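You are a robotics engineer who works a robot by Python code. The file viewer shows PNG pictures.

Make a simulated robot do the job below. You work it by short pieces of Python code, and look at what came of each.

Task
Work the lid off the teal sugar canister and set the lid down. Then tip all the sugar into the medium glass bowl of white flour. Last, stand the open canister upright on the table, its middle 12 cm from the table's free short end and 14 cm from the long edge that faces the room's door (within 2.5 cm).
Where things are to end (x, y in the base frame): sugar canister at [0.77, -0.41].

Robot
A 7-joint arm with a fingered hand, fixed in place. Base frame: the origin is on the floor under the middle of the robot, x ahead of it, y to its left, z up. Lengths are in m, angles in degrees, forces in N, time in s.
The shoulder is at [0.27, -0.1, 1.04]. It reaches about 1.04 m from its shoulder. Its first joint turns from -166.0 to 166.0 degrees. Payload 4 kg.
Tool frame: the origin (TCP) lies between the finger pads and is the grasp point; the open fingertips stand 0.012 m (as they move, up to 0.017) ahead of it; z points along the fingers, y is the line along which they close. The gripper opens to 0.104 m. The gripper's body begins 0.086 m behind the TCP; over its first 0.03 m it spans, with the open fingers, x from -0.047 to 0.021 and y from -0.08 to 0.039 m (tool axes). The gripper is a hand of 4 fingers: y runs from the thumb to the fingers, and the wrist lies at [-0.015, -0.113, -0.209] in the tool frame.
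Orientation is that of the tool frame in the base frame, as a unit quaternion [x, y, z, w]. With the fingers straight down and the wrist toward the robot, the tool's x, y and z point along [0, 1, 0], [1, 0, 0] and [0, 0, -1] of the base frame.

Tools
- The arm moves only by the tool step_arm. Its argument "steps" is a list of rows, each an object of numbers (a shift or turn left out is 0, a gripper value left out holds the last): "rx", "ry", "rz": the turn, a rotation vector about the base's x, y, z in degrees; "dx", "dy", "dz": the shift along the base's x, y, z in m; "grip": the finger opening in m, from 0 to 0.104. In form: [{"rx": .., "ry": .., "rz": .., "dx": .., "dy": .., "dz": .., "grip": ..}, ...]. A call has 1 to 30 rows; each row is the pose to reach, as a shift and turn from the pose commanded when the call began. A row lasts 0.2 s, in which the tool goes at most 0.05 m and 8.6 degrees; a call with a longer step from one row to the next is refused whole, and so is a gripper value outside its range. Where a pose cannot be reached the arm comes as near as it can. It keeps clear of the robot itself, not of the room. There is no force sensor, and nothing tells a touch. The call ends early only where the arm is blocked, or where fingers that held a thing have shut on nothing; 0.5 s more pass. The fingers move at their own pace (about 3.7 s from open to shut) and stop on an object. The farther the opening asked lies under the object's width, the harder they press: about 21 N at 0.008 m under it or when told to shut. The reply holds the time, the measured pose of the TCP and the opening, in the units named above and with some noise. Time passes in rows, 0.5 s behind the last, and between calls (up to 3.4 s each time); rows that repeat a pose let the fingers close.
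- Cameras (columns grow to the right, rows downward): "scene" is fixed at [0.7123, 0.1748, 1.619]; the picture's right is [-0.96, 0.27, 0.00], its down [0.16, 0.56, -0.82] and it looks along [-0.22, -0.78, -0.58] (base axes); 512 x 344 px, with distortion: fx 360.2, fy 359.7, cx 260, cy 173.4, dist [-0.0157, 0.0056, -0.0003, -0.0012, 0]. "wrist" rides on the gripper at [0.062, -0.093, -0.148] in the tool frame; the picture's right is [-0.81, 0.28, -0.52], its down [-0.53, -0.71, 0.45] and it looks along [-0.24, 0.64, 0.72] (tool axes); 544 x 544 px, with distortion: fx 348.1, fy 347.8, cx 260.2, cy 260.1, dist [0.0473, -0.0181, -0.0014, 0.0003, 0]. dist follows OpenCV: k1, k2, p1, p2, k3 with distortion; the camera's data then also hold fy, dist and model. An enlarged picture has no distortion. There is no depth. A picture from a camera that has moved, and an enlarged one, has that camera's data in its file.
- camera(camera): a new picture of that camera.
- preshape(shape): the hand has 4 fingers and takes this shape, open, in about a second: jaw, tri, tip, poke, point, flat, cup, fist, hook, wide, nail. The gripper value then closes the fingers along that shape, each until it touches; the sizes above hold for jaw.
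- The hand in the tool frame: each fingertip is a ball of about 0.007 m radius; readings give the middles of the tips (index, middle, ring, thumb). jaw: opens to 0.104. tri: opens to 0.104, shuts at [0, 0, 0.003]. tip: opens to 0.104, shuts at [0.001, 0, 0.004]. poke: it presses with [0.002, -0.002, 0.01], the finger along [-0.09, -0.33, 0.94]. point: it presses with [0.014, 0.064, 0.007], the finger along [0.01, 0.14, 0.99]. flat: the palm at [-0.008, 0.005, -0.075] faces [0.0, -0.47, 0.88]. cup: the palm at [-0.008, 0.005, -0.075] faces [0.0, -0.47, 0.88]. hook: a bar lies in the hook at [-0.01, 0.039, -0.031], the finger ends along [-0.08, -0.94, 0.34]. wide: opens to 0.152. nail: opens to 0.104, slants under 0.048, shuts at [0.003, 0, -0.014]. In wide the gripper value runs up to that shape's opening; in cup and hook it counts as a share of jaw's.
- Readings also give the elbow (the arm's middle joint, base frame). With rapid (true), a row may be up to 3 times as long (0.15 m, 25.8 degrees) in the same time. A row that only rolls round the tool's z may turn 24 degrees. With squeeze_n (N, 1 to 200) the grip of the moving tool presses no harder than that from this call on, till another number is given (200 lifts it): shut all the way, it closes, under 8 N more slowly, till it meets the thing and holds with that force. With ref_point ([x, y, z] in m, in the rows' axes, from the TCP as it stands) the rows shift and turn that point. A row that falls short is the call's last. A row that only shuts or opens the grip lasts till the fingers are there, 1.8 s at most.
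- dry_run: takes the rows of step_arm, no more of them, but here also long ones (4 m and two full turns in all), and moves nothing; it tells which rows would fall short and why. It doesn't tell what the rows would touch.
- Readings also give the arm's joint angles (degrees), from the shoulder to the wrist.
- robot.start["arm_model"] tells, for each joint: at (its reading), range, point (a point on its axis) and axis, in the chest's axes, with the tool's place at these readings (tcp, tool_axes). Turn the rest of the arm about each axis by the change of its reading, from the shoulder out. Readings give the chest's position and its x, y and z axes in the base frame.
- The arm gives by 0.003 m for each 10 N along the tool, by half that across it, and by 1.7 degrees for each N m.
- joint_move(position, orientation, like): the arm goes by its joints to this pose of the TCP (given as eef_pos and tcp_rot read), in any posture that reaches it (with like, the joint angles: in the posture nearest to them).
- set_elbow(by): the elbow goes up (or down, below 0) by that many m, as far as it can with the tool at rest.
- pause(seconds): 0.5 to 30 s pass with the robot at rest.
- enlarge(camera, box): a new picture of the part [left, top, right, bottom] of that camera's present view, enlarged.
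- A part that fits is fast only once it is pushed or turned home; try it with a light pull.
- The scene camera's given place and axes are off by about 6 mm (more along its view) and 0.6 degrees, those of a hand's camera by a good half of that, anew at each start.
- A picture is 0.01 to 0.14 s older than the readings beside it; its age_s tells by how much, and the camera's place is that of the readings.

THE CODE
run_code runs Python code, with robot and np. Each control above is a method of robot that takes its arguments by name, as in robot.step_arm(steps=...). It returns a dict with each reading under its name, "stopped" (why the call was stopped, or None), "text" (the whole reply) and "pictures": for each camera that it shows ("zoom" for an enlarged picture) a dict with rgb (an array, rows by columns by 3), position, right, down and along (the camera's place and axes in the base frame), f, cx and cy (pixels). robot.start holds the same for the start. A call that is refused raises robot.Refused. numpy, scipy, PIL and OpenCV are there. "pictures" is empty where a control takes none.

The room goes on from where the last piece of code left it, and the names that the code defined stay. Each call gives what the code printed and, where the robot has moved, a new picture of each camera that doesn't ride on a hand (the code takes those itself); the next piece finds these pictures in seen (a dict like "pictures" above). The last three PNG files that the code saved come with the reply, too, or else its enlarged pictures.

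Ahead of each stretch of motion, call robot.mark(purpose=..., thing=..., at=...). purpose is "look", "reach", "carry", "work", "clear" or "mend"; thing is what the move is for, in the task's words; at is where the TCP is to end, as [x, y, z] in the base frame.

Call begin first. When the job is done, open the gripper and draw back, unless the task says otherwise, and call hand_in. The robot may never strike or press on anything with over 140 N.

Request:
begin()

```text
The code runs in /workdir/runs/start0.
time_s: 0.0
eef_pos: [0.4419, -0.1376, 1.2852]
tcp_rot: [0.707, 0.707, 0.002, 0.0]
width: 0.1038
shape: jaw
fingertips: [[0.0061, 0.058, 0.0031], [-0.0104, 0.0585, 0.0038], [-0.0278, 0.0592, 0.0009], [0.0004, -0.0589, 0.0014]]
joint angles: [3.9, -47.7, -7.3, 121.5, 1.0, 69.5, -10.7]
elbow: [-0.0169, -0.0854, 1.3569]
chest position: [0.2703, -0.0012, 1.0402]
chest axes: [[1.0, 0.0, -0.001], [0.0, 1.0, 0.0008], [0.001, -0.0008, 1.0]]
at 0 s; pictures: scene
```

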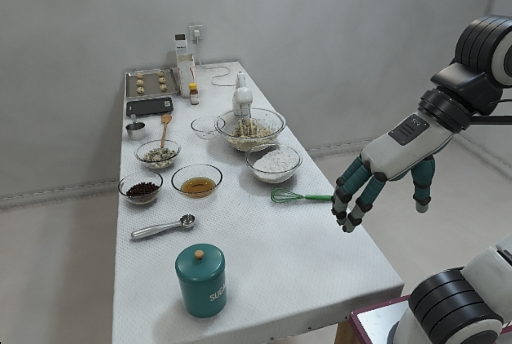

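```python
import json
print({k:v for k,v in robot.start.items() if k not in('pictures',)})
p=robot.start['pictures']['scene']
print({k:v for k,v in p.items() if k!='rgb'})
from PIL import Image
Image.fromarray(p['rgb']).resize((1536,1032),Image.LANCZOS).save('s0.png')
r=robot.camera(camera='wrist')
w=r['pictures']['wrist']
print({k:v for k,v in w.items() if k!='rgb'})
Image.fromarray(w['rgb']).resize((1088,1088),Image.LANCZOS).save('w0.png')
```

```text
{'stopped': None, 'text': 'time_s: 0.0\neef_pos: [0.4419, -0.1376, 1.2852]\ntcp_rot: [0.707, 0.707, 0.002, 0.0]\nwidth: 0.1038\nshape: jaw\nfingertips: [[0.0061, 0.058, 0.0031], [-0.0104, 0.0585, 0.0038], [-0.0278, 0.0592, 0.0009], [0.0004, -0.0589, 0.0014]]\njoint angles: [3.9, -47.7, -7.3, 121.5, 1.0, 69.5, -10.7]\nelbow: [-0.0169, -0.0854, 1.3569]\nchest position: [0.2703, -0.0012, 1.0402]\nchest axes: [[1.0, 0.0, -0.001], [0.0, 1.0, 0.0008], [0.001, -0.0008, 1.0]]', 'time_s': 0.0, 'eef_pos': [0.4419, -0.1376, 1.2852], 'tcp_rot': [0.707, 0.707, 0.002, 0.0], 'width': 0.1038, 'shape': 'jaw', 'fingertips': [[0.0061, 0.058, 0.0031], [-0.0104, 0.0585, 0.0038], [-0.0278, 0.0592, 0.0009], [0.0004, -0.0589, 0.0014]], 'joint angles': [3.9, -47.7, -7.3, 121.5, 1.0, 69.5, -10.7], 'elbow': [-0.0169, -0.0854, 1.3569], 'chest position': [0.2703, -0.0012, 1.0402], 'chest axes': [[1.0, 0.0, -0.001], [0.0, 1.0, 0.0008], [0.001, -0.0008, 1.0]], 'arm_model': {'at': [3.88, -47.74, -7.33, 121.52, 1.05, 69.47, -10.69], 'range': [[-164.0, 164.0], [-84.0, 118.0], [-147.0, 147.0], [2.0, 147.0], [-164.0, 164.0], [-115.0, 115.0], [-172.0, 172.0]], 'point': [[-0.0009, -0.0993, -0.143], [-0.0011, -0.0991, 0.001], [-0.0951, -0.0927, 0.0865], [-0.2881, -0.0845, 0.3153], [-0.1858, -0.1072, 0.3867], [0.056, -0.1514, 0.4571], [0.0982, -0.1514, 0.4012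]], 'axis': [[0.001, -0.0008, -1.0], [0.0677, 0.9977, -0.0008], [-0.739, 0.0507, 0.6717], [0.1527, 0.9838, 0.0937], [0.9457, -0.173, 0.2751], [0.1474, 0.9828, 0.1112], [0.6029, -0.0002, -0.7978]], 'slides': [False, False, False, False, False, False, False], 'tcp': [0.1697, -0.1365, 0.248], 'tool_axes': [[-0.0006, 1.0, -0.0006], [1.0, 0.0006, 0.0013], [0.0013, -0.0006, -1.0]]}}
{'position': array([0.7123, 0.1748, 1.619 ]), 'right': array([-0.9626,  0.2708,  0.    ]), 'down': array([ 0.1568,  0.5574, -0.8153]), 'along': array([-0.2208, -0.7848, -0.579 ]), 'f': 360.2, 'cx': 260.0, 'cy': 173.4, 'fy': 359.7, 'dist': array([-0.0157,  0.0056, -0.0003, -0.0012,  0.    ]), 'model': 'radial', 'age_s': 0.117}
{'position': array([ 0.3502, -0.0759,  1.433 ]), 'right': array([ 0.2766, -0.8114,  0.515 ]), 'down': array([-0.7132, -0.5325, -0.4559]), 'along': array([ 0.6441, -0.2411, -0.7259]), 'f': 348.1, 'cx': 260.2, 'cy': 260.1, 'fy': 347.8, 'dist': array([ 0.0473, -0.0181, -0.0014,  0.0003,  0.    ]), 'model': 'radial', 'age_s': 0.1}
at 0 s; pictures: s0.png, w0.png
```

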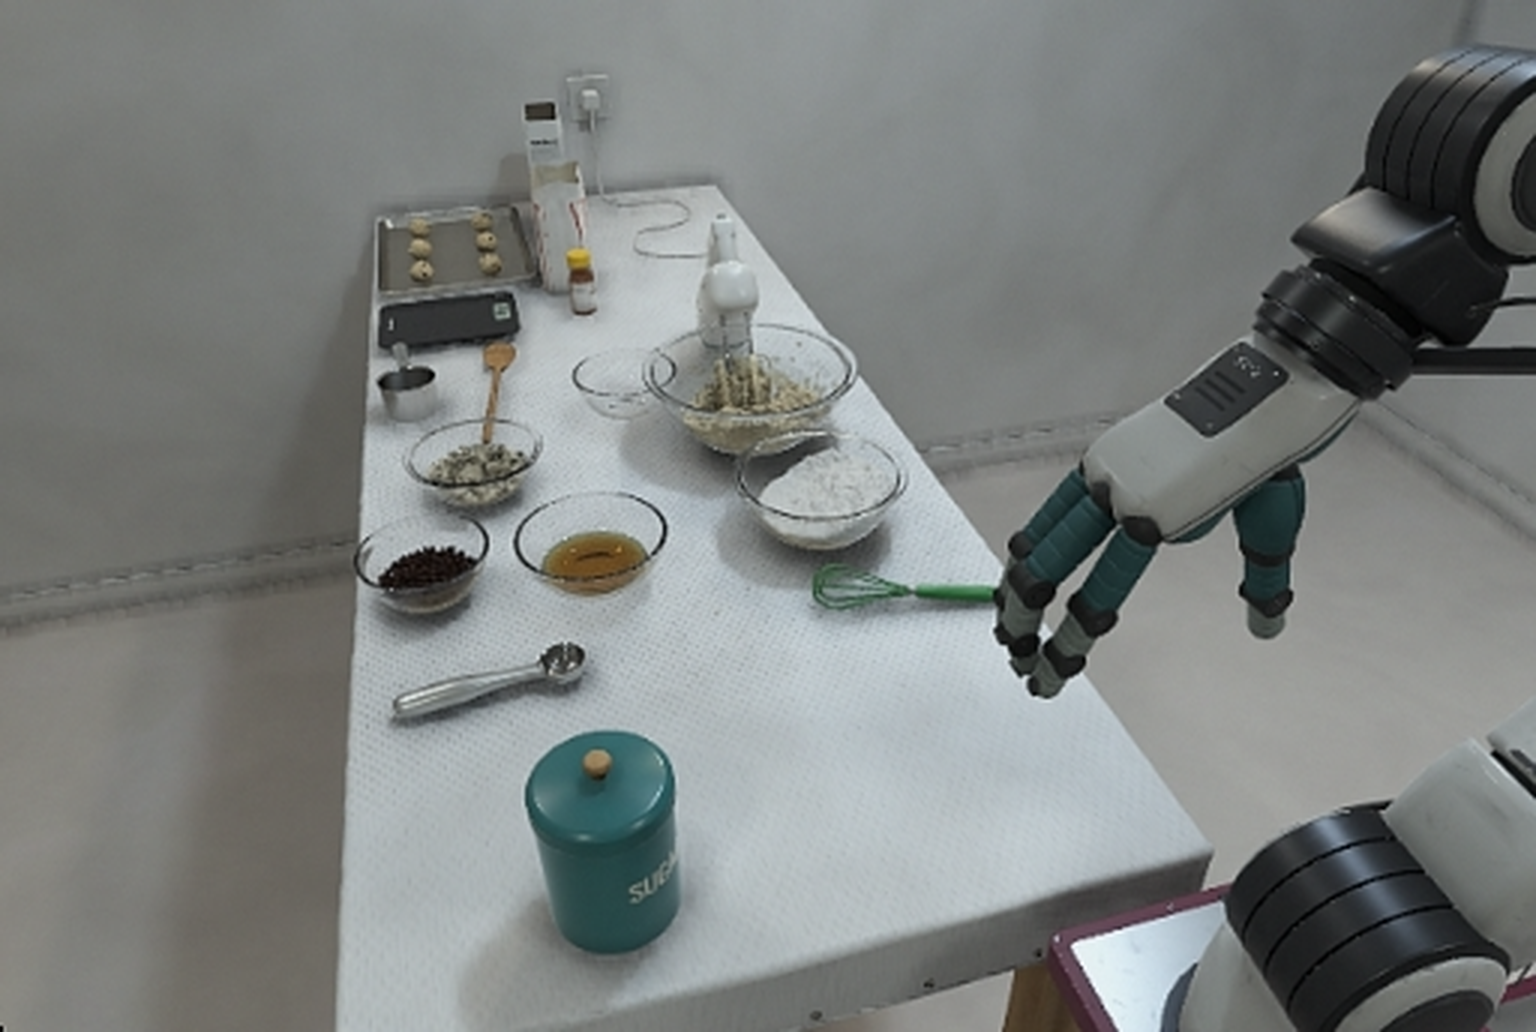

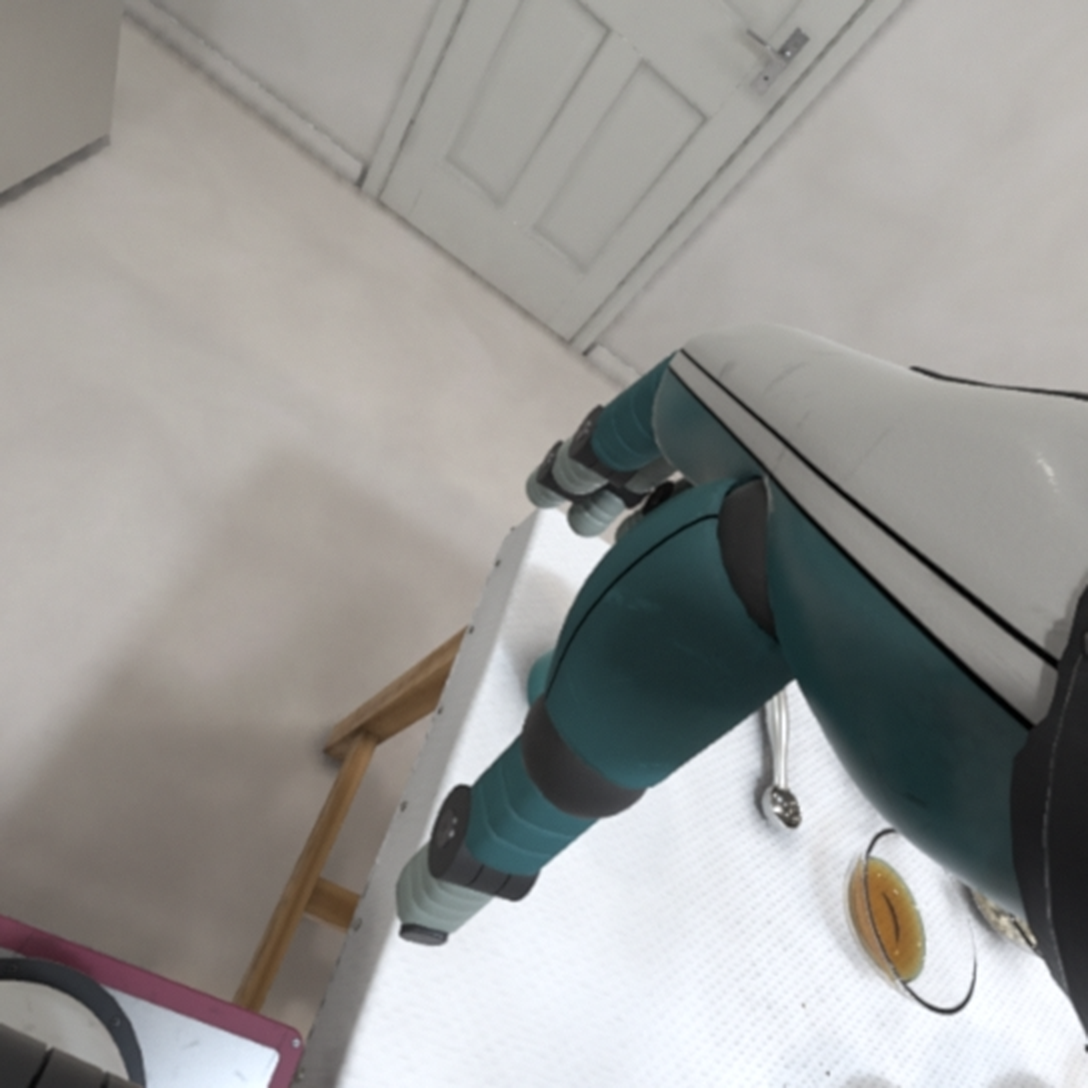

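```python
import cv2
from scipy.spatial.transform import Rotation as Rot
def ray(p,u,v):
    fx=p['f'];fy=p.get('fy',fx)
    K=np.array([[fx,0,p['cx']],[0,fy,p['cy']],[0,0,1.]])
    d=p.get('dist',None)
    xy=cv2.undistortPoints(np.array([[[u,v]]],float),K,None if d is None else np.array(d,float))[0,0]
    r=np.array(p['right'])*xy[0]+np.array(p['down'])*xy[1]+np.array(p['along'])
    return np.array(p['position']),r/np.linalg.norm(r)
def onz(p,u,v,z):
    o,r=ray(p,u,v); return o+r*(z-o[2])/r[2]
def proj(p,P):
    P=np.atleast_2d(P)-np.array(p['position'])
    Q=np.stack([P@p['right'],P@p['down'],P@p['along']],1)
    fx=p['f'];fy=p.get('fy',fx)
    K=np.array([[fx,0,p['cx']],[0,fy,p['cy']],[0,0,1.]])
    d=p.get('dist',None)
    return cv2.projectPoints(Q,np.zeros(3),np.zeros(3),K,None if d is None else np.array(d,float))[0][:,0]
def tri(*rays):
    A=np.zeros((3,3));b=np.zeros(3)
    for o,r in rays:
        M=np.eye(3)-np.outer(r,r);A+=M;b+=M@o
    X=np.linalg.solve(A,b)
    return X,[np.linalg.norm(np.cross(X-o,r)) for o,r in rays]
def zoom(cam,box,name):
    z=robot.enlarge(camera=cam,box=box)['pictures']['zoom']
    Image.fromarray(z['rgb']).save(name)
    print(name,z['rgb'].shape,{k:v for k,v in z.items() if k!='rgb'})
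    return z
S=p;W0=w
print(tri(ray(S,563/3,661/3),ray(W0,781/2,806/2)))
print(tri(ray(S,592/3,556/3),ray(W0,893/2,916/2)))
zc=zoom('scene',[155,230,245,320],'zc.png')
zb=zoom('scene',[230,120,320,210],'zb.png')
zs=zoom('scene',[115,155,235,245],'zs.png')
```

```text
(array([ 0.70477851, -0.66348982,  0.87164103]), [np.float64(0.0017689784570345621), np.float64(0.0017689784570345468)])
(array([ 0.65336039, -0.82193709,  0.87976238]), [np.float64(0.0027398985650196554), np.float64(0.0027398985650200244)])
zc.png (346, 512, 3) {'position': array([0.7123, 0.1748, 1.619 ]), 'right': array([-0.9626,  0.2708,  0.    ]), 'down': array([ 0.1568,  0.5574, -0.8153]), 'along': array([-0.2208, -0.7848, -0.579 ]), 'f': 1374.7, 'cx': 485.2, 'cy': -216.6, 'age_s': 0.117}
zb.png (346, 512, 3) {'position': array([0.7123, 0.1748, 1.619 ]), 'right': array([-0.9626,  0.2708,  0.    ]), 'down': array([ 0.1568,  0.5574, -0.8153]), 'along': array([-0.2208, -0.7848, -0.579 ]), 'f': 1379.7, 'cx': 198.3, 'cy': 204.9, 'age_s': 0.117}
zs.png (346, 512, 3) {'position': array([0.7123, 0.1748, 1.619 ]), 'right': array([-0.9626,  0.2708,  0.    ]), 'down': array([ 0.1568,  0.5574, -0.8153]), 'along': array([-0.2208, -0.7848, -0.579 ]), 'f': 1378.5, 'cx': 581.7, 'cy': 70.6, 'age_s': 0.117}
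at 0 s; pictures: zc.png, zb.png, zs.png
```

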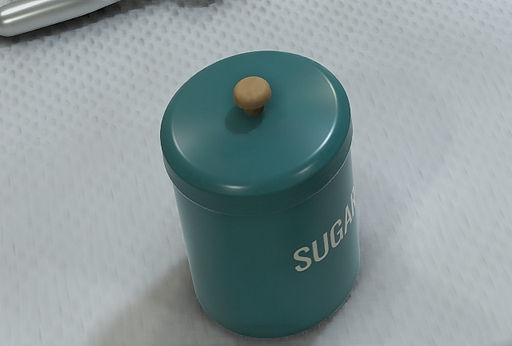

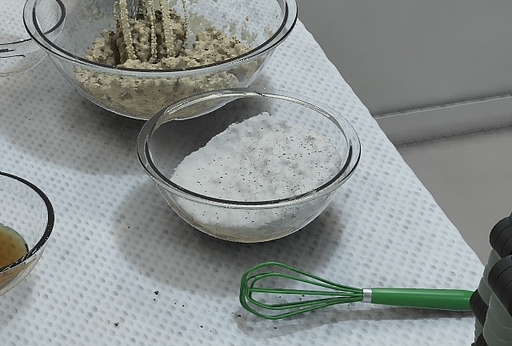

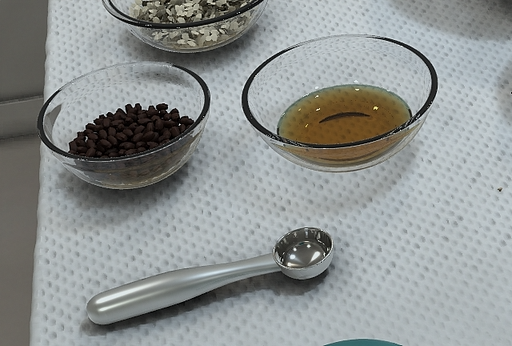

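```python
np.set_printoptions(precision=4,suppress=True)
for z in (0.84,0.85,0.86):
    print(z)
    for uv in [(1210,848),(335,1030),(350,660),(375,215),(717,184),(800,935),(600,995)]:
        print(' S',uv,onz(S,uv[0]/3-.33,uv[1]/3-.33,z))
    for uv in [(537,513),(330,1085),(440,790)]:
        print(' W',uv,onz(W0,uv[0]/2,uv[1]/2,z))
def zoom(cam,box,name,s=2):
    z=robot.enlarge(camera=cam,box=box)['pictures']['zoom']
    im=Image.fromarray(z['rgb']);im.resize((im.width*s,im.height*s),Image.LANCZOS).save(name)
    return z
zk=zoom('scene',[170,238,230,290],'zk.png')
zc=zoom('scene',[160,238,240,322],'zc.png',3)
zw=zoom('wrist',[150,240,440,540],'zw.png')
```

```text
0.84
 S (1210, 848) [ 0.1874 -0.3027  0.84  ]
 S (335, 1030) [ 0.9158 -0.3359  0.84  ]
 S (350, 660) [ 0.9216 -0.7602  0.84  ]
 S (375, 215) [ 0.9295 -2.17    0.84  ]
 S (717, 184) [ 0.2004 -2.1702  0.84  ]
 S (800, 935) [ 0.5572 -0.319   0.84  ]
 S (600, 995) [ 0.7204 -0.3107  0.84  ]
 W (537, 513) [ 0.9007 -0.2892  0.84  ]
 W (330, 1085) [ 0.3515 -0.2922  0.84  ]
 W (440, 790) [ 0.5583 -0.294   0.84  ]
0.85
 S (1210, 848) [ 0.1941 -0.2966  0.85  ]
 S (335, 1030) [ 0.9132 -0.3293  0.85  ]
 S (350, 660) [ 0.9189 -0.7482  0.85  ]
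 S (375, 215) [ 0.9267 -2.1399  0.85  ]
 S (717, 184) [ 0.2069 -2.1401  0.85  ]
 S (800, 935) [ 0.5592 -0.3126  0.85  ]
 S (600, 995) [ 0.7203 -0.3045  0.85  ]
 W (537, 513) [ 0.8914 -0.2856  0.85  ]
 W (330, 1085) [ 0.3515 -0.2886  0.85  ]
 W (440, 790) [ 0.5548 -0.2903  0.85  ]
0.86
 S (1210, 848) [ 0.2009 -0.2905  0.86  ]
 S (335, 1030) [ 0.9106 -0.3228  0.86  ]
 S (350, 660) [ 0.9162 -0.7362  0.86  ]
 S (375, 215) [ 0.9239 -2.1098  0.86  ]
 S (717, 184) [ 0.2135 -2.11    0.86  ]
 S (800, 935) [ 0.5612 -0.3063  0.86  ]
 S (600, 995) [ 0.7202 -0.2982  0.86  ]
 W (537, 513) [ 0.8821 -0.282   0.86  ]
 W (330, 1085) [ 0.3515 -0.2849  0.86  ]
 W (440, 790) [ 0.5513 -0.2866  0.86  ]
at 0 s; pictures: zk.png, zc.png, zw.png
```

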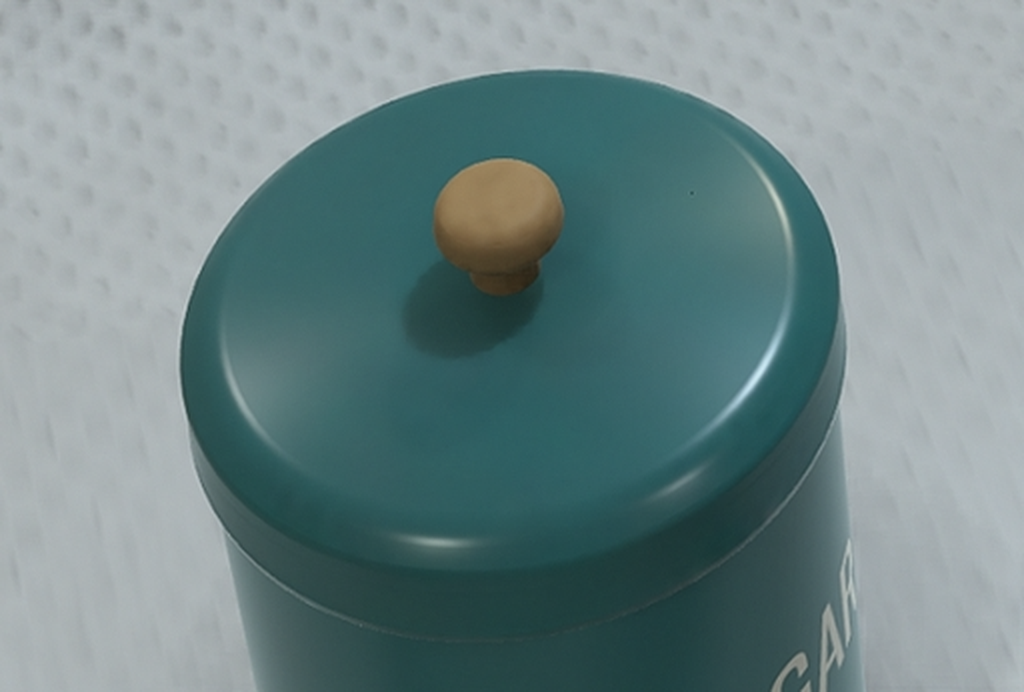

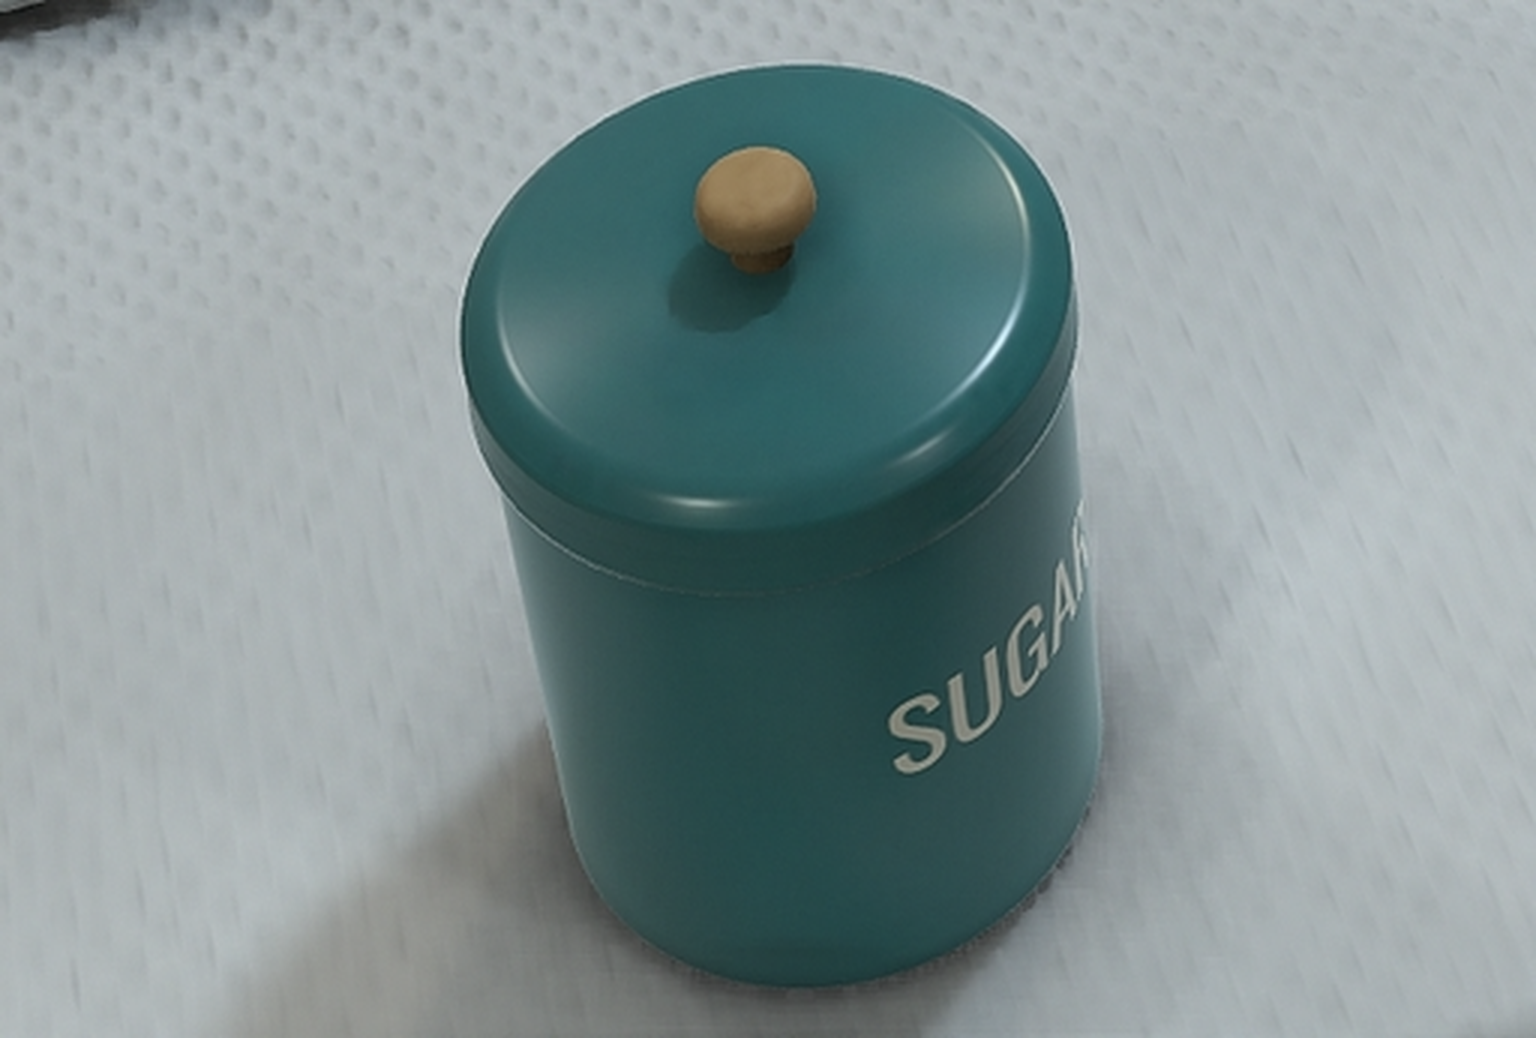

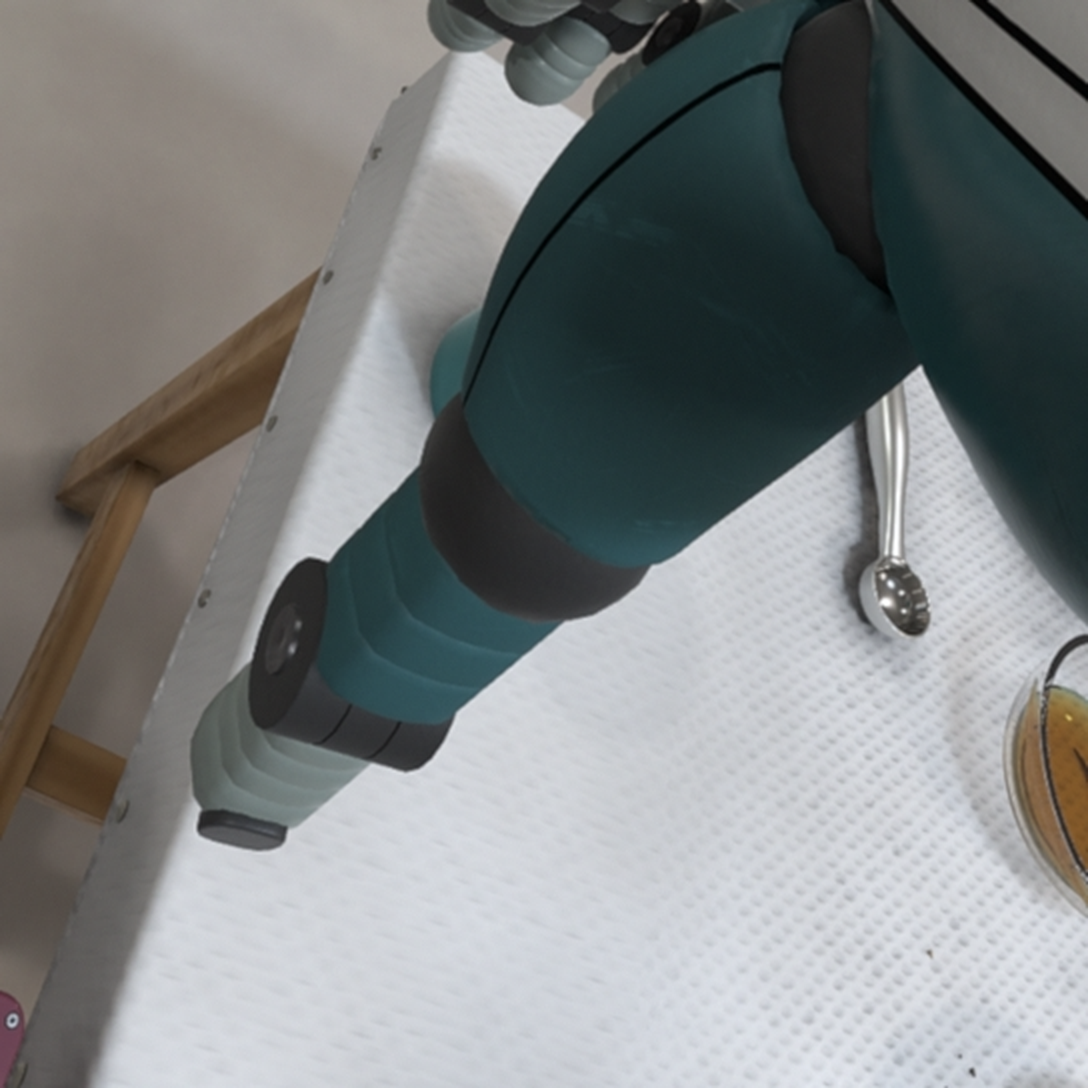

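```python
print(tri(ray(zb,116,325),ray(zw,929/2,953/2)))
print(tri(ray(zb,156,293),ray(zw,973/2,1072/2)))
print(tri(ray(zs,305,249),ray(zw,901/2,598/2)))
from scipy.optimize import least_squares
def fitcircle(p,pts,z,s=1):
    P=np.array([onz(p,(u+.5)/s-.5,(v+.5)/s-.5,z)[:2] for u,v in pts])
    f=least_squares(lambda x:np.linalg.norm(P-x[:2],axis=1)-x[2],[*P.mean(0),0.05])
    return f.x,np.abs(f.fun).max()
bot=[(580,862),(620,927),(700,972),(800,987),(900,972),(1000,920),(1065,850),(1095,780)]
lidlow=[(500,485),(560,548),(640,584),(735,596),(850,578),(950,530),(1020,465),(1065,395)]
lidtop=[(462,330),(490,235),(560,155),(660,92),(800,64),(920,84),(1010,140),(1062,220)]
for z in (0.85,0.86): print('bot',z,fitcircle(zc,bot,z,3))
for z in (0.97,0.98,0.99,1.0,1.01,1.02): print('lid',z,fitcircle(zc,lidlow,z,3),fitcircle(zc,lidtop,z,3),onz(zc,757/3,195/3,z+0.03),onz(zc,762/3,252/3,z+0.02))
rim=[(138,148),(155,114),(200,94),(250,89),(300,96),(345,120),(361,152),(340,184),(295,204),(245,209),(195,200),(152,176)]
for z in (0.91,0.92,0.93,0.94): print('rim',z,fitcircle(zb,rim,z))
```

```text
(array([ 0.535 , -0.7194,  0.8509]), [np.float64(0.003286917481675313), np.float64(0.0032869174816749732)])
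(array([ 0.4912, -0.7518,  0.8517]), [np.float64(0.0035082831311535295), np.float64(0.0035082831311533313)])
(array([ 0.7045, -0.6659,  0.8731]), [np.float64(0.003296833469009146), np.float64(0.003296833469009031)])
bot 0.85 (array([ 0.6947, -0.3881,  0.0541]), np.float64(0.0006500514413507602))
bot 0.86 (array([ 0.6949, -0.3808,  0.0534]), np.float64(0.0006415982366241371))
lid 0.97 (array([ 0.6948, -0.389 ,  0.0556]), np.float64(0.0004337138876030905)) (array([ 0.6941, -0.4038,  0.0564]), np.float64(0.0007196377734661336)) [ 0.6937 -0.3988  1.    ] [ 0.6945 -0.394   0.99  ]
lid 0.98 (array([ 0.695 , -0.3804,  0.0548]), np.float64(0.0004270310850027978)) (array([ 0.6944, -0.3949,  0.0556]), np.float64(0.000708549364151892)) [ 0.694  -0.3896  1.01  ] [ 0.6947 -0.385   1.    ]
lid 0.99 (array([ 0.6953, -0.3717,  0.0539]), np.float64(0.0004203482823868718)) (array([ 0.6946, -0.386 ,  0.0547]), np.float64(0.0006974609546596261)) [ 0.6943 -0.3803  1.02  ] [ 0.695 -0.376  1.01 ]
lid 1.0 (array([ 0.6956, -0.363 ,  0.053 ]), np.float64(0.000413665479808617)) (array([ 0.6949, -0.3771,  0.0538]), np.float64(0.000686372545249482)) [ 0.6946 -0.371   1.03  ] [ 0.6953 -0.3669  1.02  ]
lid 1.01 (array([ 0.6958, -0.3543,  0.0522]), np.float64(0.00040698267725476633)) (array([ 0.6952, -0.3682,  0.053 ]), np.float64(0.0006752841357318892)) [ 0.6949 -0.3618  1.04  ] [ 0.6956 -0.3579  1.03  ]
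lid 1.02 (array([ 0.6961, -0.3456,  0.0513]), np.float64(0.0004002998746287442)) (array([ 0.6955, -0.3592,  0.0521]), np.float64(0.0006641957264150455)) [ 0.6952 -0.3525  1.05  ] [ 0.6959 -0.3488  1.04  ]
rim 0.91 (array([ 0.3694, -0.8679,  0.1045]), np.float64(0.0012423701844934826))
rim 0.92 (array([ 0.3742, -0.8532,  0.103 ]), np.float64(0.0012248473328324017))
rim 0.93 (array([ 0.379 , -0.8385,  0.1015]), np.float64(0.0012073244809636813))
rim 0.94 (array([ 0.3839, -0.8238,  0.1001]), np.float64(0.0011898016293641206))
at 0 s; pictures: none, as the robot has not moved
```

```python
last=robot.start
def cur():
    return np.array(last['eef_pos']),Rot.from_quat(last['tcp_rot'])
Rdown=Rot.from_matrix(np.array([[0,1,0],[1,0,0],[0,0,-1.]]).T)
def Rz(a): return Rot.from_euler('z',a,degrees=True)
def hv(a): return np.array([np.cos(np.radians(a)),np.sin(np.radians(a)),0])
Z=np.array([0,0,1.])
def side(psi,pitch):
    z=hv(psi)*np.cos(np.radians(pitch))-Z*np.sin(np.radians(pitch))
    y=hv(psi-90); x=np.cross(y,z)
    return Rot.from_matrix(np.array([x,y,z]).T)
def row(P,R,P0,R0,g=None):
    d=np.array(P)-P0; rv=(R*R0.inv()).as_rotvec(degrees=True)
    r=dict(dx=float(d[0]),dy=float(d[1]),dz=float(d[2]),rx=float(rv[0]),ry=float(rv[1]),rz=float(rv[2]))
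    if g is not None: r['grip']=float(g)
    return r
def dry(poses):
    P0,R0=cur()
    r=robot.dry_run(steps=[row(P,R,P0,R0) for P,R in poses]); return r
def tilt(dh,th): return Rot.from_rotvec(np.cross(Z,hv(dh))*np.radians(th))
C=np.array([0.695,-0.386,0.925])
for psi,psi2 in ((-45,-60),(-30,-60)):
    pit=22
    Rg=side(psi,pit)
    dh=psi2+60
    poses=[([0.695,-0.386,1.06],Rz(-15)*Rdown),([0.695,-0.386,1.005],Rz(-15)*Rdown),([0.695,-0.386,1.06],Rz(-15)*Rdown),
     ([0.53,-0.56,1.0],Rz(-70)*Rdown),([0.53,-0.56,0.885],Rz(-70)*Rdown),([0.53,-0.56,0.96],Rz(-70)*Rdown),
     (C-0.12*Rg.apply(Z),Rg),(C,Rg),(C+0.12*Z,Rg),([0.31,-0.85,1.04],side(psi2,pit))]
    for th in (45,90,135): poses.append(([0.32,-0.85,1.04],tilt(dh,th)*side(psi2,pit)))
    poses+=[([0.4,-0.75,1.06],side(psi2,pit)),([0.77,-0.41,0.925],Rg)]
    r=dry(poses); print({k:v for k,v in r.items() if k!='pictures'})
```

```text
{'stopped': None, 'text': 'would fall short: row 7, 8, 9, 13, 14 (row 7: joint 4 at its end (1 is at the shoulder); short by 0.175 m and 62.0 degrees; another posture of the arm reaches the last pose)\nfingertips at the last pose, as now bent (base frame): [[0.732, -0.455, 0.931], [0.727, -0.451, 0.915], [0.72, -0.444, 0.901], [0.812, -0.369, 0.926]]', 'would fall short': 'row 7, 8, 9, 13, 14 (row 7: joint 4 at its end (1 is at the shoulder); short by 0.175 m and 62.0 degrees; another posture of the arm reaches the last pose)', 'fingertips at the last pose, as now bent (base frame)': [[0.732, -0.455, 0.931], [0.727, -0.451, 0.915], [0.72, -0.444, 0.901], [0.812, -0.369, 0.926]]}
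{'stopped': None, 'text': 'would fall short: row 7, 8, 9, 10, 13, 14 (row 7: joint 4 at its end (1 is at the shoulder); short by 0.15 m and 54.0 degrees; another posture of the arm reaches the last pose)\nfingertips at the last pose, as now bent (base frame): [[0.745, -0.463, 0.931], [0.739, -0.461, 0.915], [0.731, -0.456, 0.901], [0.8, -0.36, 0.926]]', 'would fall short': 'row 7, 8, 9, 10, 13, 14 (row 7: joint 4 at its end (1 is at the shoulder); short by 0.15 m and 54.0 degrees; another posture of the arm reaches the last pose)', 'fingertips at the last pose, as now bent (base frame)': [[0.745, -0.463, 0.931], [0.739, -0.461, 0.915], [0.731, -0.456, 0.901], [0.8, -0.36, 0.926]]}
at 0 s; pictures: scene
```

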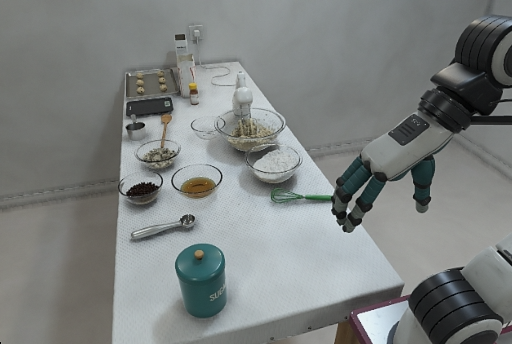

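```python
am=robot.start['arm_model']
CH=np.array(robot.start['chest position']);CA=np.array(robot.start['chest axes']).T
q0=np.array(am['at']);RNG=np.array(am['range']);PT=np.array(am['point']);AX=np.array(am['axis']);AX/=np.linalg.norm(AX,axis=1)[:,None]
T0=np.array(am['tcp']);TA=np.array(am['tool_axes']).T
def rod(a,t):
    K=np.array([[0,-a[2],a[1]],[a[2],0,-a[0]],[-a[1],a[0],0]]);return np.eye(3)+np.sin(t)*K+(1-np.cos(t))*K@K
def fk(q):
    R=CA.copy();t=CH.copy();pts=[];axs=[]
    for i in range(7):
        pts.append(R@PT[i]+t);axs.append(R@AX[i])
        Ri=rod(AX[i],np.radians(q[i]-q0[i]))
        t=t+R@(PT[i]-Ri@PT[i]);R=R@Ri
    return R@T0+t,R@TA,np.array(pts),np.array(axs)
def ik(P,R,q,it=60,null=0.0):
    q=np.array(q,float);Rm=R.as_matrix()
    for k in range(it):
        p,r,pts,axs=fk(q)
        e=np.r_[P-p,0.3*Rot.from_matrix(Rm@r.T).as_rotvec()]
        if np.linalg.norm(e)<2e-4 and k>2:break
        J=np.vstack([np.cross(axs,p-pts).T,0.3*axs.T])
        Ji=J.T@np.linalg.inv(J@J.T+1e-4*np.eye(6))
        dq=np.degrees(Ji@e)
        if null and k<3:
            u=(q-RNG.mean(1))/(RNG[:,1]-RNG[:,0])*2
            dq+=(np.eye(7)-Ji@J)@(-null*u**5)
        dq*=min(1,15/np.abs(dq).max())
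        q=np.clip(q+dq,RNG[:,0],RNG[:,1])
    return q,np.linalg.norm(e)
def sim(poses,q=None,P0=None,R0=None,null=8,pr=True):
    if q is None: q=np.array(last['joint angles'])
    P0,r,_,_=fk(q);R0=Rot.from_matrix(r);out=[]
    for P,R in poses:
        P=np.array(P);rv=(R*R0.inv()).as_rotvec()
        n=int(max(np.linalg.norm(P-P0)/0.03,np.linalg.norm(rv)/0.1))+1;em=0
        for s in np.linspace(0,1,n+1)[1:]:
            q,e=ik(P0+s*(P-P0),Rot.from_rotvec(rv*s)*R0,q,it=15,null=null);em=max(em,e)
        pts=fk(q)[2]
        if pr: print(np.round(q),'err %.3f'%em,'elb',pts[3].round(2),'wr',pts[5].round(2))
        out.append((q,em));P0,R0=P,R
    return out
SH=np.array([0.27,-0.1,1.04]);WR=np.array([-0.015,-0.113,-0.209])
for psi in (-40,-50,-60,-70,-80,-90):
    for pit in (15,25,35,45):
        R=side(psi,pit);w_=C+R.apply(WR);w2=w_-0.09*R.apply(Z)
        print(psi,pit,w_.round(2),np.linalg.norm(w_-SH).round(3),np.linalg.norm(w2-SH).round(3))
q=q0.copy();q[3]=147;print(np.linalg.norm(fk(q)[2][5]-SH))
```

```text
-40 15 [ 0.61 -0.17  0.96] 0.355 0.279
-40 25 [ 0.62 -0.17  1.  ] 0.358 0.286
-40 35 [ 0.63 -0.18  1.03] 0.37 0.309
-40 45 [ 0.65 -0.2   1.06] 0.389 0.343
-50 15 [ 0.65 -0.16  0.96] 0.391 0.328
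-50 25 [ 0.66 -0.16  1.  ] 0.393 0.333
-50 35 [ 0.67 -0.18  1.03] 0.403 0.352
-50 45 [ 0.68 -0.19  1.06] 0.421 0.381
-60 15 [ 0.69 -0.15  0.96] 0.43 0.381
-60 25 [ 0.69 -0.16  1.  ] 0.431 0.384
-60 35 [ 0.7  -0.17  1.03] 0.439 0.399
-60 45 [ 0.71 -0.19  1.06] 0.454 0.422
-70 15 [ 0.73 -0.15  0.96] 0.47 0.435
-70 25 [ 0.73 -0.16  1.  ] 0.47 0.437
-70 35 [ 0.74 -0.18  1.03] 0.476 0.447
-70 45 [ 0.75 -0.2   1.06] 0.488 0.465
-80 15 [ 0.77 -0.16  0.96] 0.51 0.489
-80 25 [ 0.77 -0.17  1.  ] 0.509 0.488
-80 35 [ 0.78 -0.19  1.03] 0.513 0.495
-80 45 [ 0.78 -0.21  1.06] 0.521 0.507
-90 15 [ 0.81 -0.18  0.96] 0.549 0.541
-90 25 [ 0.81 -0.19  1.  ] 0.547 0.538
-90 35 [ 0.81 -0.21  1.03] 0.548 0.541
-90 45 [ 0.81 -0.23  1.06] 0.553 0.549
0.30842511468473455
at 0 s; pictures: none, as the robot has not moved
```

```python
rng=np.random.default_rng(0)
def allik(P,R,n=40):
    sol=[]
    for i in range(n):
        q,e=ik(np.array(P),R,rng.uniform(RNG[:,0],RNG[:,1])*0.8,it=80)
        if e<1e-3: sol.append(q)
    return sol
FL=Rot.from_euler('z',180,degrees=True)
for name,R in (('up-65',side(-65,25)),('down-90',side(-90,25)*FL),('down-120',side(-120,25)*FL),('up+50',side(50,25))):
    print(name,(C+R.apply(WR)).round(2))
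    sol=allik(C,R,60)
    sol=[q for q in sol if fk(q)[2][3][2]>1.05]
    sol.sort(key=lambda q:q[0])
    for q in sol[:14]: print('  ',q.round(),fk(q)[2][3].round(2))
```

```text
up-65 [ 0.71 -0.16  1.  ]
   [-48.  85. -80. 123.  22.  30. 152.] [0.58 0.19 1.07]
   [ -47.   82.  -79.  123. -164.  -29.  -23.] [0.58 0.18 1.09]
   [ -47.   82.  -79.  123. -164.  -29.  -23.] [0.58 0.18 1.09]
   [ -47.   82.  -78.  123. -164.  -29.  -23.] [0.58 0.18 1.09]
   [-46.  76. -74. 123.  -0.  28. 172.] [0.59 0.17 1.13]
   [-46.  76. -74. 123.  -0.  28. 172.] [0.59 0.17 1.13]
   [-46.  76. -74. 123.  -0.  28. 172.] [0.59 0.17 1.13]
   [ -36.   57.  -56.  123.  -45.   37. -147.] [0.59 0.09 1.25]
   [ -29.   50.  -46.  123.  -56.   45. -138.] [0.58 0.04 1.29]
   [-20.  45. -34. 123. 116. -53.  48.] [ 0.58 -0.01  1.32]
   [ -6.  40. -16. 123. 108. -64.  53.] [ 0.57 -0.08  1.34]
   [ -2.  39. -11. 123. 106. -67.  54.] [ 0.57 -0.1   1.34]
   [  4.  39.  -5. 123. 104. -71.  55.] [ 0.57 -0.12  1.35]
   [  13.   39.    6.  123.  -79.   77. -123.] [ 0.56 -0.16  1.35]
down-90 [ 0.58 -0.2   1.03]
   [-119.  -40. -131.  144. -144.   81.   76.] [ 0.44 -0.34  1.35]
   [-117.  -42. -128.  144. -144.   82.   74.] [ 0.43 -0.36  1.34]
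   [-113.  -46. -123.  144. -144.   85.   70.] [ 0.42 -0.38  1.32]
   [-101.  -70. -103.  144.   29. -101. -134.] [ 0.38 -0.49  1.18]
   [-101.  -70. -103.  144. -151.  101.   46.] [ 0.38 -0.49  1.18]
   [ -99.  -83.  -96.  144.   23. -107. -148.] [ 0.37 -0.51  1.09]
   [ -98.  -84.  -96.  144. -157.  108.   32.] [ 0.37 -0.51  1.08]
   [ -45.   81.  -83.  144.  164.   47. -162.] [0.59 0.17 1.1 ]
   [ -45.   81.  -83.  144.  164.   47. -162.] [0.59 0.17 1.1 ]
   [-44.  77. -80. 144. -12. -46.  12.] [0.59 0.16 1.13]
   [-43.  73. -78. 144.  -9. -45.   6.] [0.59 0.15 1.16]
   [-41.  63. -72. 144.   0. -44. -10.] [0.58 0.12 1.22]
   [-40.  62. -71. 144.   2. -44. -12.] [0.58 0.12 1.23]
   [-39.  59. -69. 144.   5. -44. -17.] [0.58 0.1  1.25]
down-120 [ 0.69 -0.17  1.03]
   [-133.  -44. -135.  128. -111.   92.   79.] [ 0.51 -0.31  1.33]
   [-124.  -53. -121.  128.   64. -103. -106.] [ 0.49 -0.37  1.28]
   [-118.  -64. -111.  128. -123.  115.   67.] [ 0.48 -0.42  1.22]
   [-47.  75. -78. 128.  50.   2. -38.] [0.58 0.17 1.14]
   [ -47.   75.  -78.  128. -140.   -2.  151.] [0.58 0.17 1.14]
   [-46.  74. -77. 128. -10.   1.  20.] [0.58 0.17 1.15]
   [-46.  74. -77. 128. -21.   2.  31.] [0.58 0.17 1.15]
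   [-46.  73. -77. 128. -23.   2.  34.] [0.58 0.17 1.15]
   [ -46.   73.  -77.  128.  157.   -2. -147.] [0.58 0.17 1.15]
   [-46.  73. -77. 128. -43.   2.  53.] [0.58 0.17 1.16]
   [-46.  70. -75. 128. -71.   5.  80.] [0.58 0.16 1.17]
   [-34.  49. -54. 128. -93.  31.  93.] [0.57 0.06 1.3 ]
   [-27.  43. -44. 128. -95.  39.  92.] [0.56 0.01 1.33]
   [-22.  41. -38. 128.  84. -43. -89.] [ 0.56 -0.01  1.34]
up+50 [ 0.48 -0.46  1.  ]
   [-164.  -54.  126.  128.  118.  102.  -77.] [ 0.6  -0.23  1.27]
   [ -93.  -43. -147.  128.  -80.  -46.   84.] [ 0.31 -0.41  1.33]
   [ -79.  -52. -129.  128.  -82.  -31.   80.] [ 0.23 -0.45  1.28]
   [ -74.  -57. -122.  128.   97.   24. -102.] [ 0.2  -0.46  1.25]
   [ -65.  -76. -106.  128.  -47.   -1.   33.] [ 0.13 -0.49  1.13]
   [ -65.  -76. -106.  128.  -42.   -1.   28.] [ 0.13 -0.49  1.13]
   [ -65.  -77. -105.  128.  -33.   -1.   19.] [ 0.13 -0.49  1.13]
   [ -65.  -77. -105.  128.  -18.   -1.    4.] [ 0.13 -0.49  1.13]
   [ -65.  -77. -105.  128.   19.   -1.  -33.] [ 0.13 -0.49  1.12]
   [ -65.  -78. -105.  128. -144.    1.  129.] [ 0.13 -0.49  1.12]
   [ -65.  -78. -105.  128. -144.    1.  129.] [ 0.13 -0.49  1.12]
   [ -64.  -79. -104.  128. -114.    2.   99.] [ 0.12 -0.49  1.11]
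   [ -63.  -83. -101.  128.  -99.    7.   82.] [ 0.12 -0.49  1.09]
   [ -63.  -84. -100.  128.  -98.    8.   81.] [ 0.11 -0.5   1.08]
at 0 s; pictures: none, as the robot has not moved
```

```python
def dryt(poses): 
    t=dry(poses)['text'].split('\n')[0]; print(t)
for ly,ly2,psi,psi2 in ((-15,-80,-65,-100),(-15,-100,-70,-90)):
    pit=25
    Rg=side(psi,pit)
    dh=psi2-90
    poses=[([0.695,-0.386,1.06],Rz(ly)*Rdown),([0.695,-0.386,1.005],Rz(ly)*Rdown),([0.695,-0.386,1.06],Rz(ly)*Rdown),
     ([0.53,-0.52,1.03],Rz(ly2)*Rdown),([0.53,-0.52,0.885],Rz(ly2)*Rdown),([0.53,-0.52,0.96],Rz(ly2)*Rdown),
     (C-0.11*Rg.apply(Z),Rg),(C,Rg),(C+0.12*Z,Rg),([0.46,-0.85,1.04],side(psi2,pit))]
    for th in (45,90,140): poses.append(([0.44,-0.85,1.04],tilt(dh,th)*side(psi2,pit)))
    poses+=[([0.5,-0.75,1.06],side(psi2,pit)),([0.77,-0.41,0.925],Rg)]
    sim(poses); dryt(poses)
```

```text
[-15.  12. -62. 120.  57.  33. -73.] err 0.000 elb [ 0.38 -0.11  1.45] wr [ 0.58 -0.37  1.27]
[ -6.  17. -54. 124.  73.  31. -89.] err 0.000 elb [ 0.42 -0.12  1.44] wr [ 0.58 -0.37  1.21]
[-13.  11. -60. 120.  56.  32. -72.] err 0.000 elb [ 0.38 -0.11  1.45] wr [ 0.58 -0.37  1.27]
[-18.  27. -88. 127.  49.  21. -22.] err 0.000 elb [ 0.47 -0.08  1.42] wr [ 0.5  -0.41  1.24]
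[ 40.  22. -16. 134.  48. -14. -23.] err 0.000 elb [ 0.41 -0.24  1.42] wr [ 0.5  -0.41  1.09]
[ -3.  25. -67. 131.  71.   9. -43.] err 0.000 elb [ 0.47 -0.13  1.42] wr [ 0.5  -0.41  1.17]
[-19.  31. -17. 131. 118. -70.  52.] err 0.000 elb [ 0.51 -0.03  1.39] wr [ 0.67 -0.07  1.05]
[ -9.  41. -20. 123. 109. -62.  52.] err 0.000 elb [ 0.57 -0.07  1.34] wr [ 0.72 -0.16  1.  ]
[-10.  25. -21. 123. 111. -70.  37.] err 0.000 elb [ 0.48 -0.08  1.41] wr [ 0.71 -0.16  1.12]
[ 46.  49. -24.  78. 116. -59.  12.] err 0.000 elb [ 0.5  -0.36  1.29] wr [ 0.61 -0.68  1.11]
[ 63.  36.  -7.  90. 118. -34.  36.] err 0.000 elb [ 0.39 -0.35  1.36] wr [ 0.5  -0.66  1.17]
[ 55.  35. -29. 101. 119.  15.  71.] err 0.000 elb [ 0.41 -0.33  1.37] wr [ 0.4  -0.64  1.15]
[ 63.  42. -26. 108. 149.  60.  76.] err 0.000 elb [ 0.39 -0.38  1.33] wr [ 0.34 -0.63  1.06]
[ 53.  38.   2.  92. 103. -77.  23.] err 0.000 elb [ 0.45 -0.33  1.35] wr [ 0.65 -0.58  1.13]
[ 16.  44.   8. 109. 101. -80.  48.] err 0.000 elb [ 0.58 -0.18  1.32] wr [ 0.79 -0.18  1.  ]
would fall short: row 7, 10, 11 (row 7: joint 4 at its end (1 is at the shoulder); short by 0.164 m and 64.0 degrees; another posture of the arm reaches the last pose)
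[-15.  12. -62. 120.  57.  33. -73.] err 0.000 elb [ 0.38 -0.11  1.45] wr [ 0.58 -0.37  1.27]
[ -6.  17. -54. 124.  73.  31. -89.] err 0.000 elb [ 0.42 -0.12  1.44] wr [ 0.58 -0.37  1.21]
[-13.  11. -60. 120.  56.  32. -72.] err 0.000 elb [ 0.38 -0.11  1.45] wr [ 0.58 -0.37  1.27]
[-19.  44. -94. 124.  47.  32.   2.] err 0.000 elb [ 0.56 -0.04  1.35] wr [ 0.53 -0.41  1.24]
[ -0.  40. -61. 131.  62.   6.  -7.] err 0.000 elb [ 0.55 -0.13  1.36] wr [ 0.53 -0.41  1.09]
[-13.  43. -82. 128.  53.  21.  -1.] err 0.000 elb [ 0.56 -0.07  1.35] wr [ 0.53 -0.41  1.17]
[-61. 102. -99. 127.  41.  56. 131.] err 0.000 elb [0.51 0.24 0.96] wr [ 0.7  -0.07  1.05]
[-48.  99. -91. 120.  43.  45. 134.] err 0.000 elb [0.58 0.18 0.97] wr [ 0.73 -0.16  1.  ]
[ -46.   90. -102.  119.   34.   47.  128.] err 0.000 elb [0.59 0.18 1.05] wr [ 0.73 -0.16  1.12]
[ 20.  84. -94.  87.  43.  32. 119.] err 0.000 elb [ 0.65 -0.28  1.09] wr [ 0.57 -0.65  1.11]
[ 28.  56. -71.  95.  67.  24. 106.] err 0.000 elb [ 0.57 -0.3   1.27] wr [ 0.47 -0.65  1.17]
[ 49.  39. -44. 101. 109.  33.  78.] err 0.000 elb [ 0.44 -0.34  1.35] wr [ 0.37 -0.65  1.15]
[ 69.  43. -23. 104. 135.  66.  80.] err 0.000 elb [ 0.37 -0.4   1.33] wr [ 0.3  -0.65  1.06]
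[  6.  83. -96. 100.  39.  33. 120.] err 0.000 elb [ 0.68 -0.18  1.1 ] wr [ 0.61 -0.55  1.13]
[-40.  99. -92. 106.  39.  50. 140.] err 0.000 elb [0.62 0.14 0.98] wr [ 0.81 -0.19  1.  ]
every row is in reach
at 0 s; pictures: scene
```

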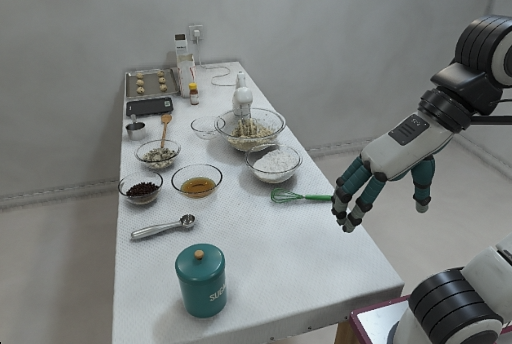

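```python
from scipy.interpolate import PchipInterpolator
from scipy.spatial.transform import RotationSpline, Slerp
Pc,Rc=np.array(robot.start['eef_pos']),Rdown; Gc=0.104
def show(r):
    print({k:r[k] for k in ('stopped','time_s','eef_pos','tcp_rot','width','fingertips','joint angles','elbow') if k in r})
def plan(wps,v=0.04,w=7.0,nmin=2,P0=None,R0=None):
    Ps=np.array([Pc if P0 is None else P0]+[np.array(a[0],float) for a in wps]);Rs=Rot.concatenate([Rc if R0 is None else R0]+[a[1] for a in wps])
    L=np.r_[0,np.cumsum([max(np.linalg.norm(Ps[i+1]-Ps[i])/v,np.degrees((Rs[i+1]*Rs[i].inv()).magnitude())/w,1e-3) for i in range(len(wps))])]
    fp=PchipInterpolator(L,Ps);fr=Slerp(L,Rs)
    n=max(nmin,int(L[-1]))
    while True:
        k=np.arange(n);sp=np.minimum(1,np.minimum((k+1)/2.5,(n-k)/3.0));s=np.minimum(np.cumsum(sp)/sp.sum()*L[-1],L[-1])
        s0=np.r_[0,s];P=fp(s0);R=fr(s0)
        if np.linalg.norm(np.diff(P,axis=0),axis=1).max()<=v*1.1 and np.degrees((R[1:]*R[:-1].inv()).magnitude()).max()<=w*1.1:break
        n+=1
    return [(P[i],R[i]) for i in range(1,n+1)]
def run(ps,g=None,**kw):
    global Pc,Rc,last,Gc
    gs=g if isinstance(g,(list,np.ndarray)) else [g]*len(ps)
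    for i in range(0,len(ps),30):
        ch=ps[i:i+30]
        r=robot.step_arm(steps=[row(P,R,Pc,Rc,gg) for (P,R),gg in zip(ch,gs[i:i+30])],**kw);last=r
        if r['stopped']:
            print('STOPPED',r['text']);Pc,Rc=cur();return r
        Pc,Rc=ch[-1]
    show(r);P,R=cur();print('err',P-Pc,(R*Rc.inv()).as_rotvec(degrees=True));return r
def pic(cam,name,s=2):
    z=robot.camera(camera=cam)['pictures'][cam]
    im=Image.fromarray(z['rgb']);im.resize((im.width*s,im.height*s),Image.LANCZOS).save(name);return z
def zat(cam,P,half,name,s=2):
    c=robot.camera(camera=cam)['pictures'][cam];u,v=proj(c,P)[0];H,Wd=c['rgb'].shape[:2]
    hx=half*Wd/H;u=np.clip(u,hx,Wd-hx);v=np.clip(v,half,H-half)
    return zoom(cam,[int(u-hx),int(v-half),int(u+hx),int(v+half)],name,s)
robot.mark(purpose='reach',thing='lid of the sugar canister',at=[0.695,-0.385,1.01])
last=robot.preshape(shape='tri');show(last)
Rl=Rz(-15)*Rdown
ps=plan([([0.66,-0.35,1.13],Rl),([0.693,-0.384,1.055],Rl)])
r=run(ps,0.05)
K=np.array([0.694,-0.386,1.012])
w1=pic('wrist','w1.png');s1=zat('scene',K+0.02*Z,45,'s1.png');wz1=zat('wrist',K,70,'wz1.png')
```

```text
{'stopped': None, 'time_s': 0.9, 'eef_pos': [0.4415, -0.1372, 1.285], 'tcp_rot': [0.707, 0.707, 0.001, -0.001], 'width': 0.1019, 'fingertips': [[0.0081, 0.0581, 0.0033], [-0.0094, 0.0589, 0.0039], [-0.0254, -0.0063, -0.0498], [0.0004, -0.0589, 0.0014]], 'joint angles': [3.9, -47.8, -7.3, 121.6, 1.1, 69.5, -10.6], 'elbow': [-0.0154, -0.0871, 1.3537]}
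{'stopped': None, 'time_s': 4.8, 'eef_pos': [0.6909, -0.3847, 1.0561], 'tcp_rot': [0.792, 0.61, 0.001, -0.001], 'width': 0.0496, 'fingertips': [[0.0092, 0.0321, 0.0044], [-0.0093, 0.0319, 0.0041], [-0.0256, -0.0069, -0.0556], [0.0, -0.0333, 0.0029]], 'joint angles': [-5.4, 8.2, -50.6, 120.9, 51.6, 29.6, -68.6], 'elbow': [0.3588, -0.1256, 1.4582]}
err [-0.0021 -0.0007  0.0011] [ 0.1607 -0.0212  0.2071]
at 5 s; pictures: scene, w1.png, s1.png, wz1.png
```

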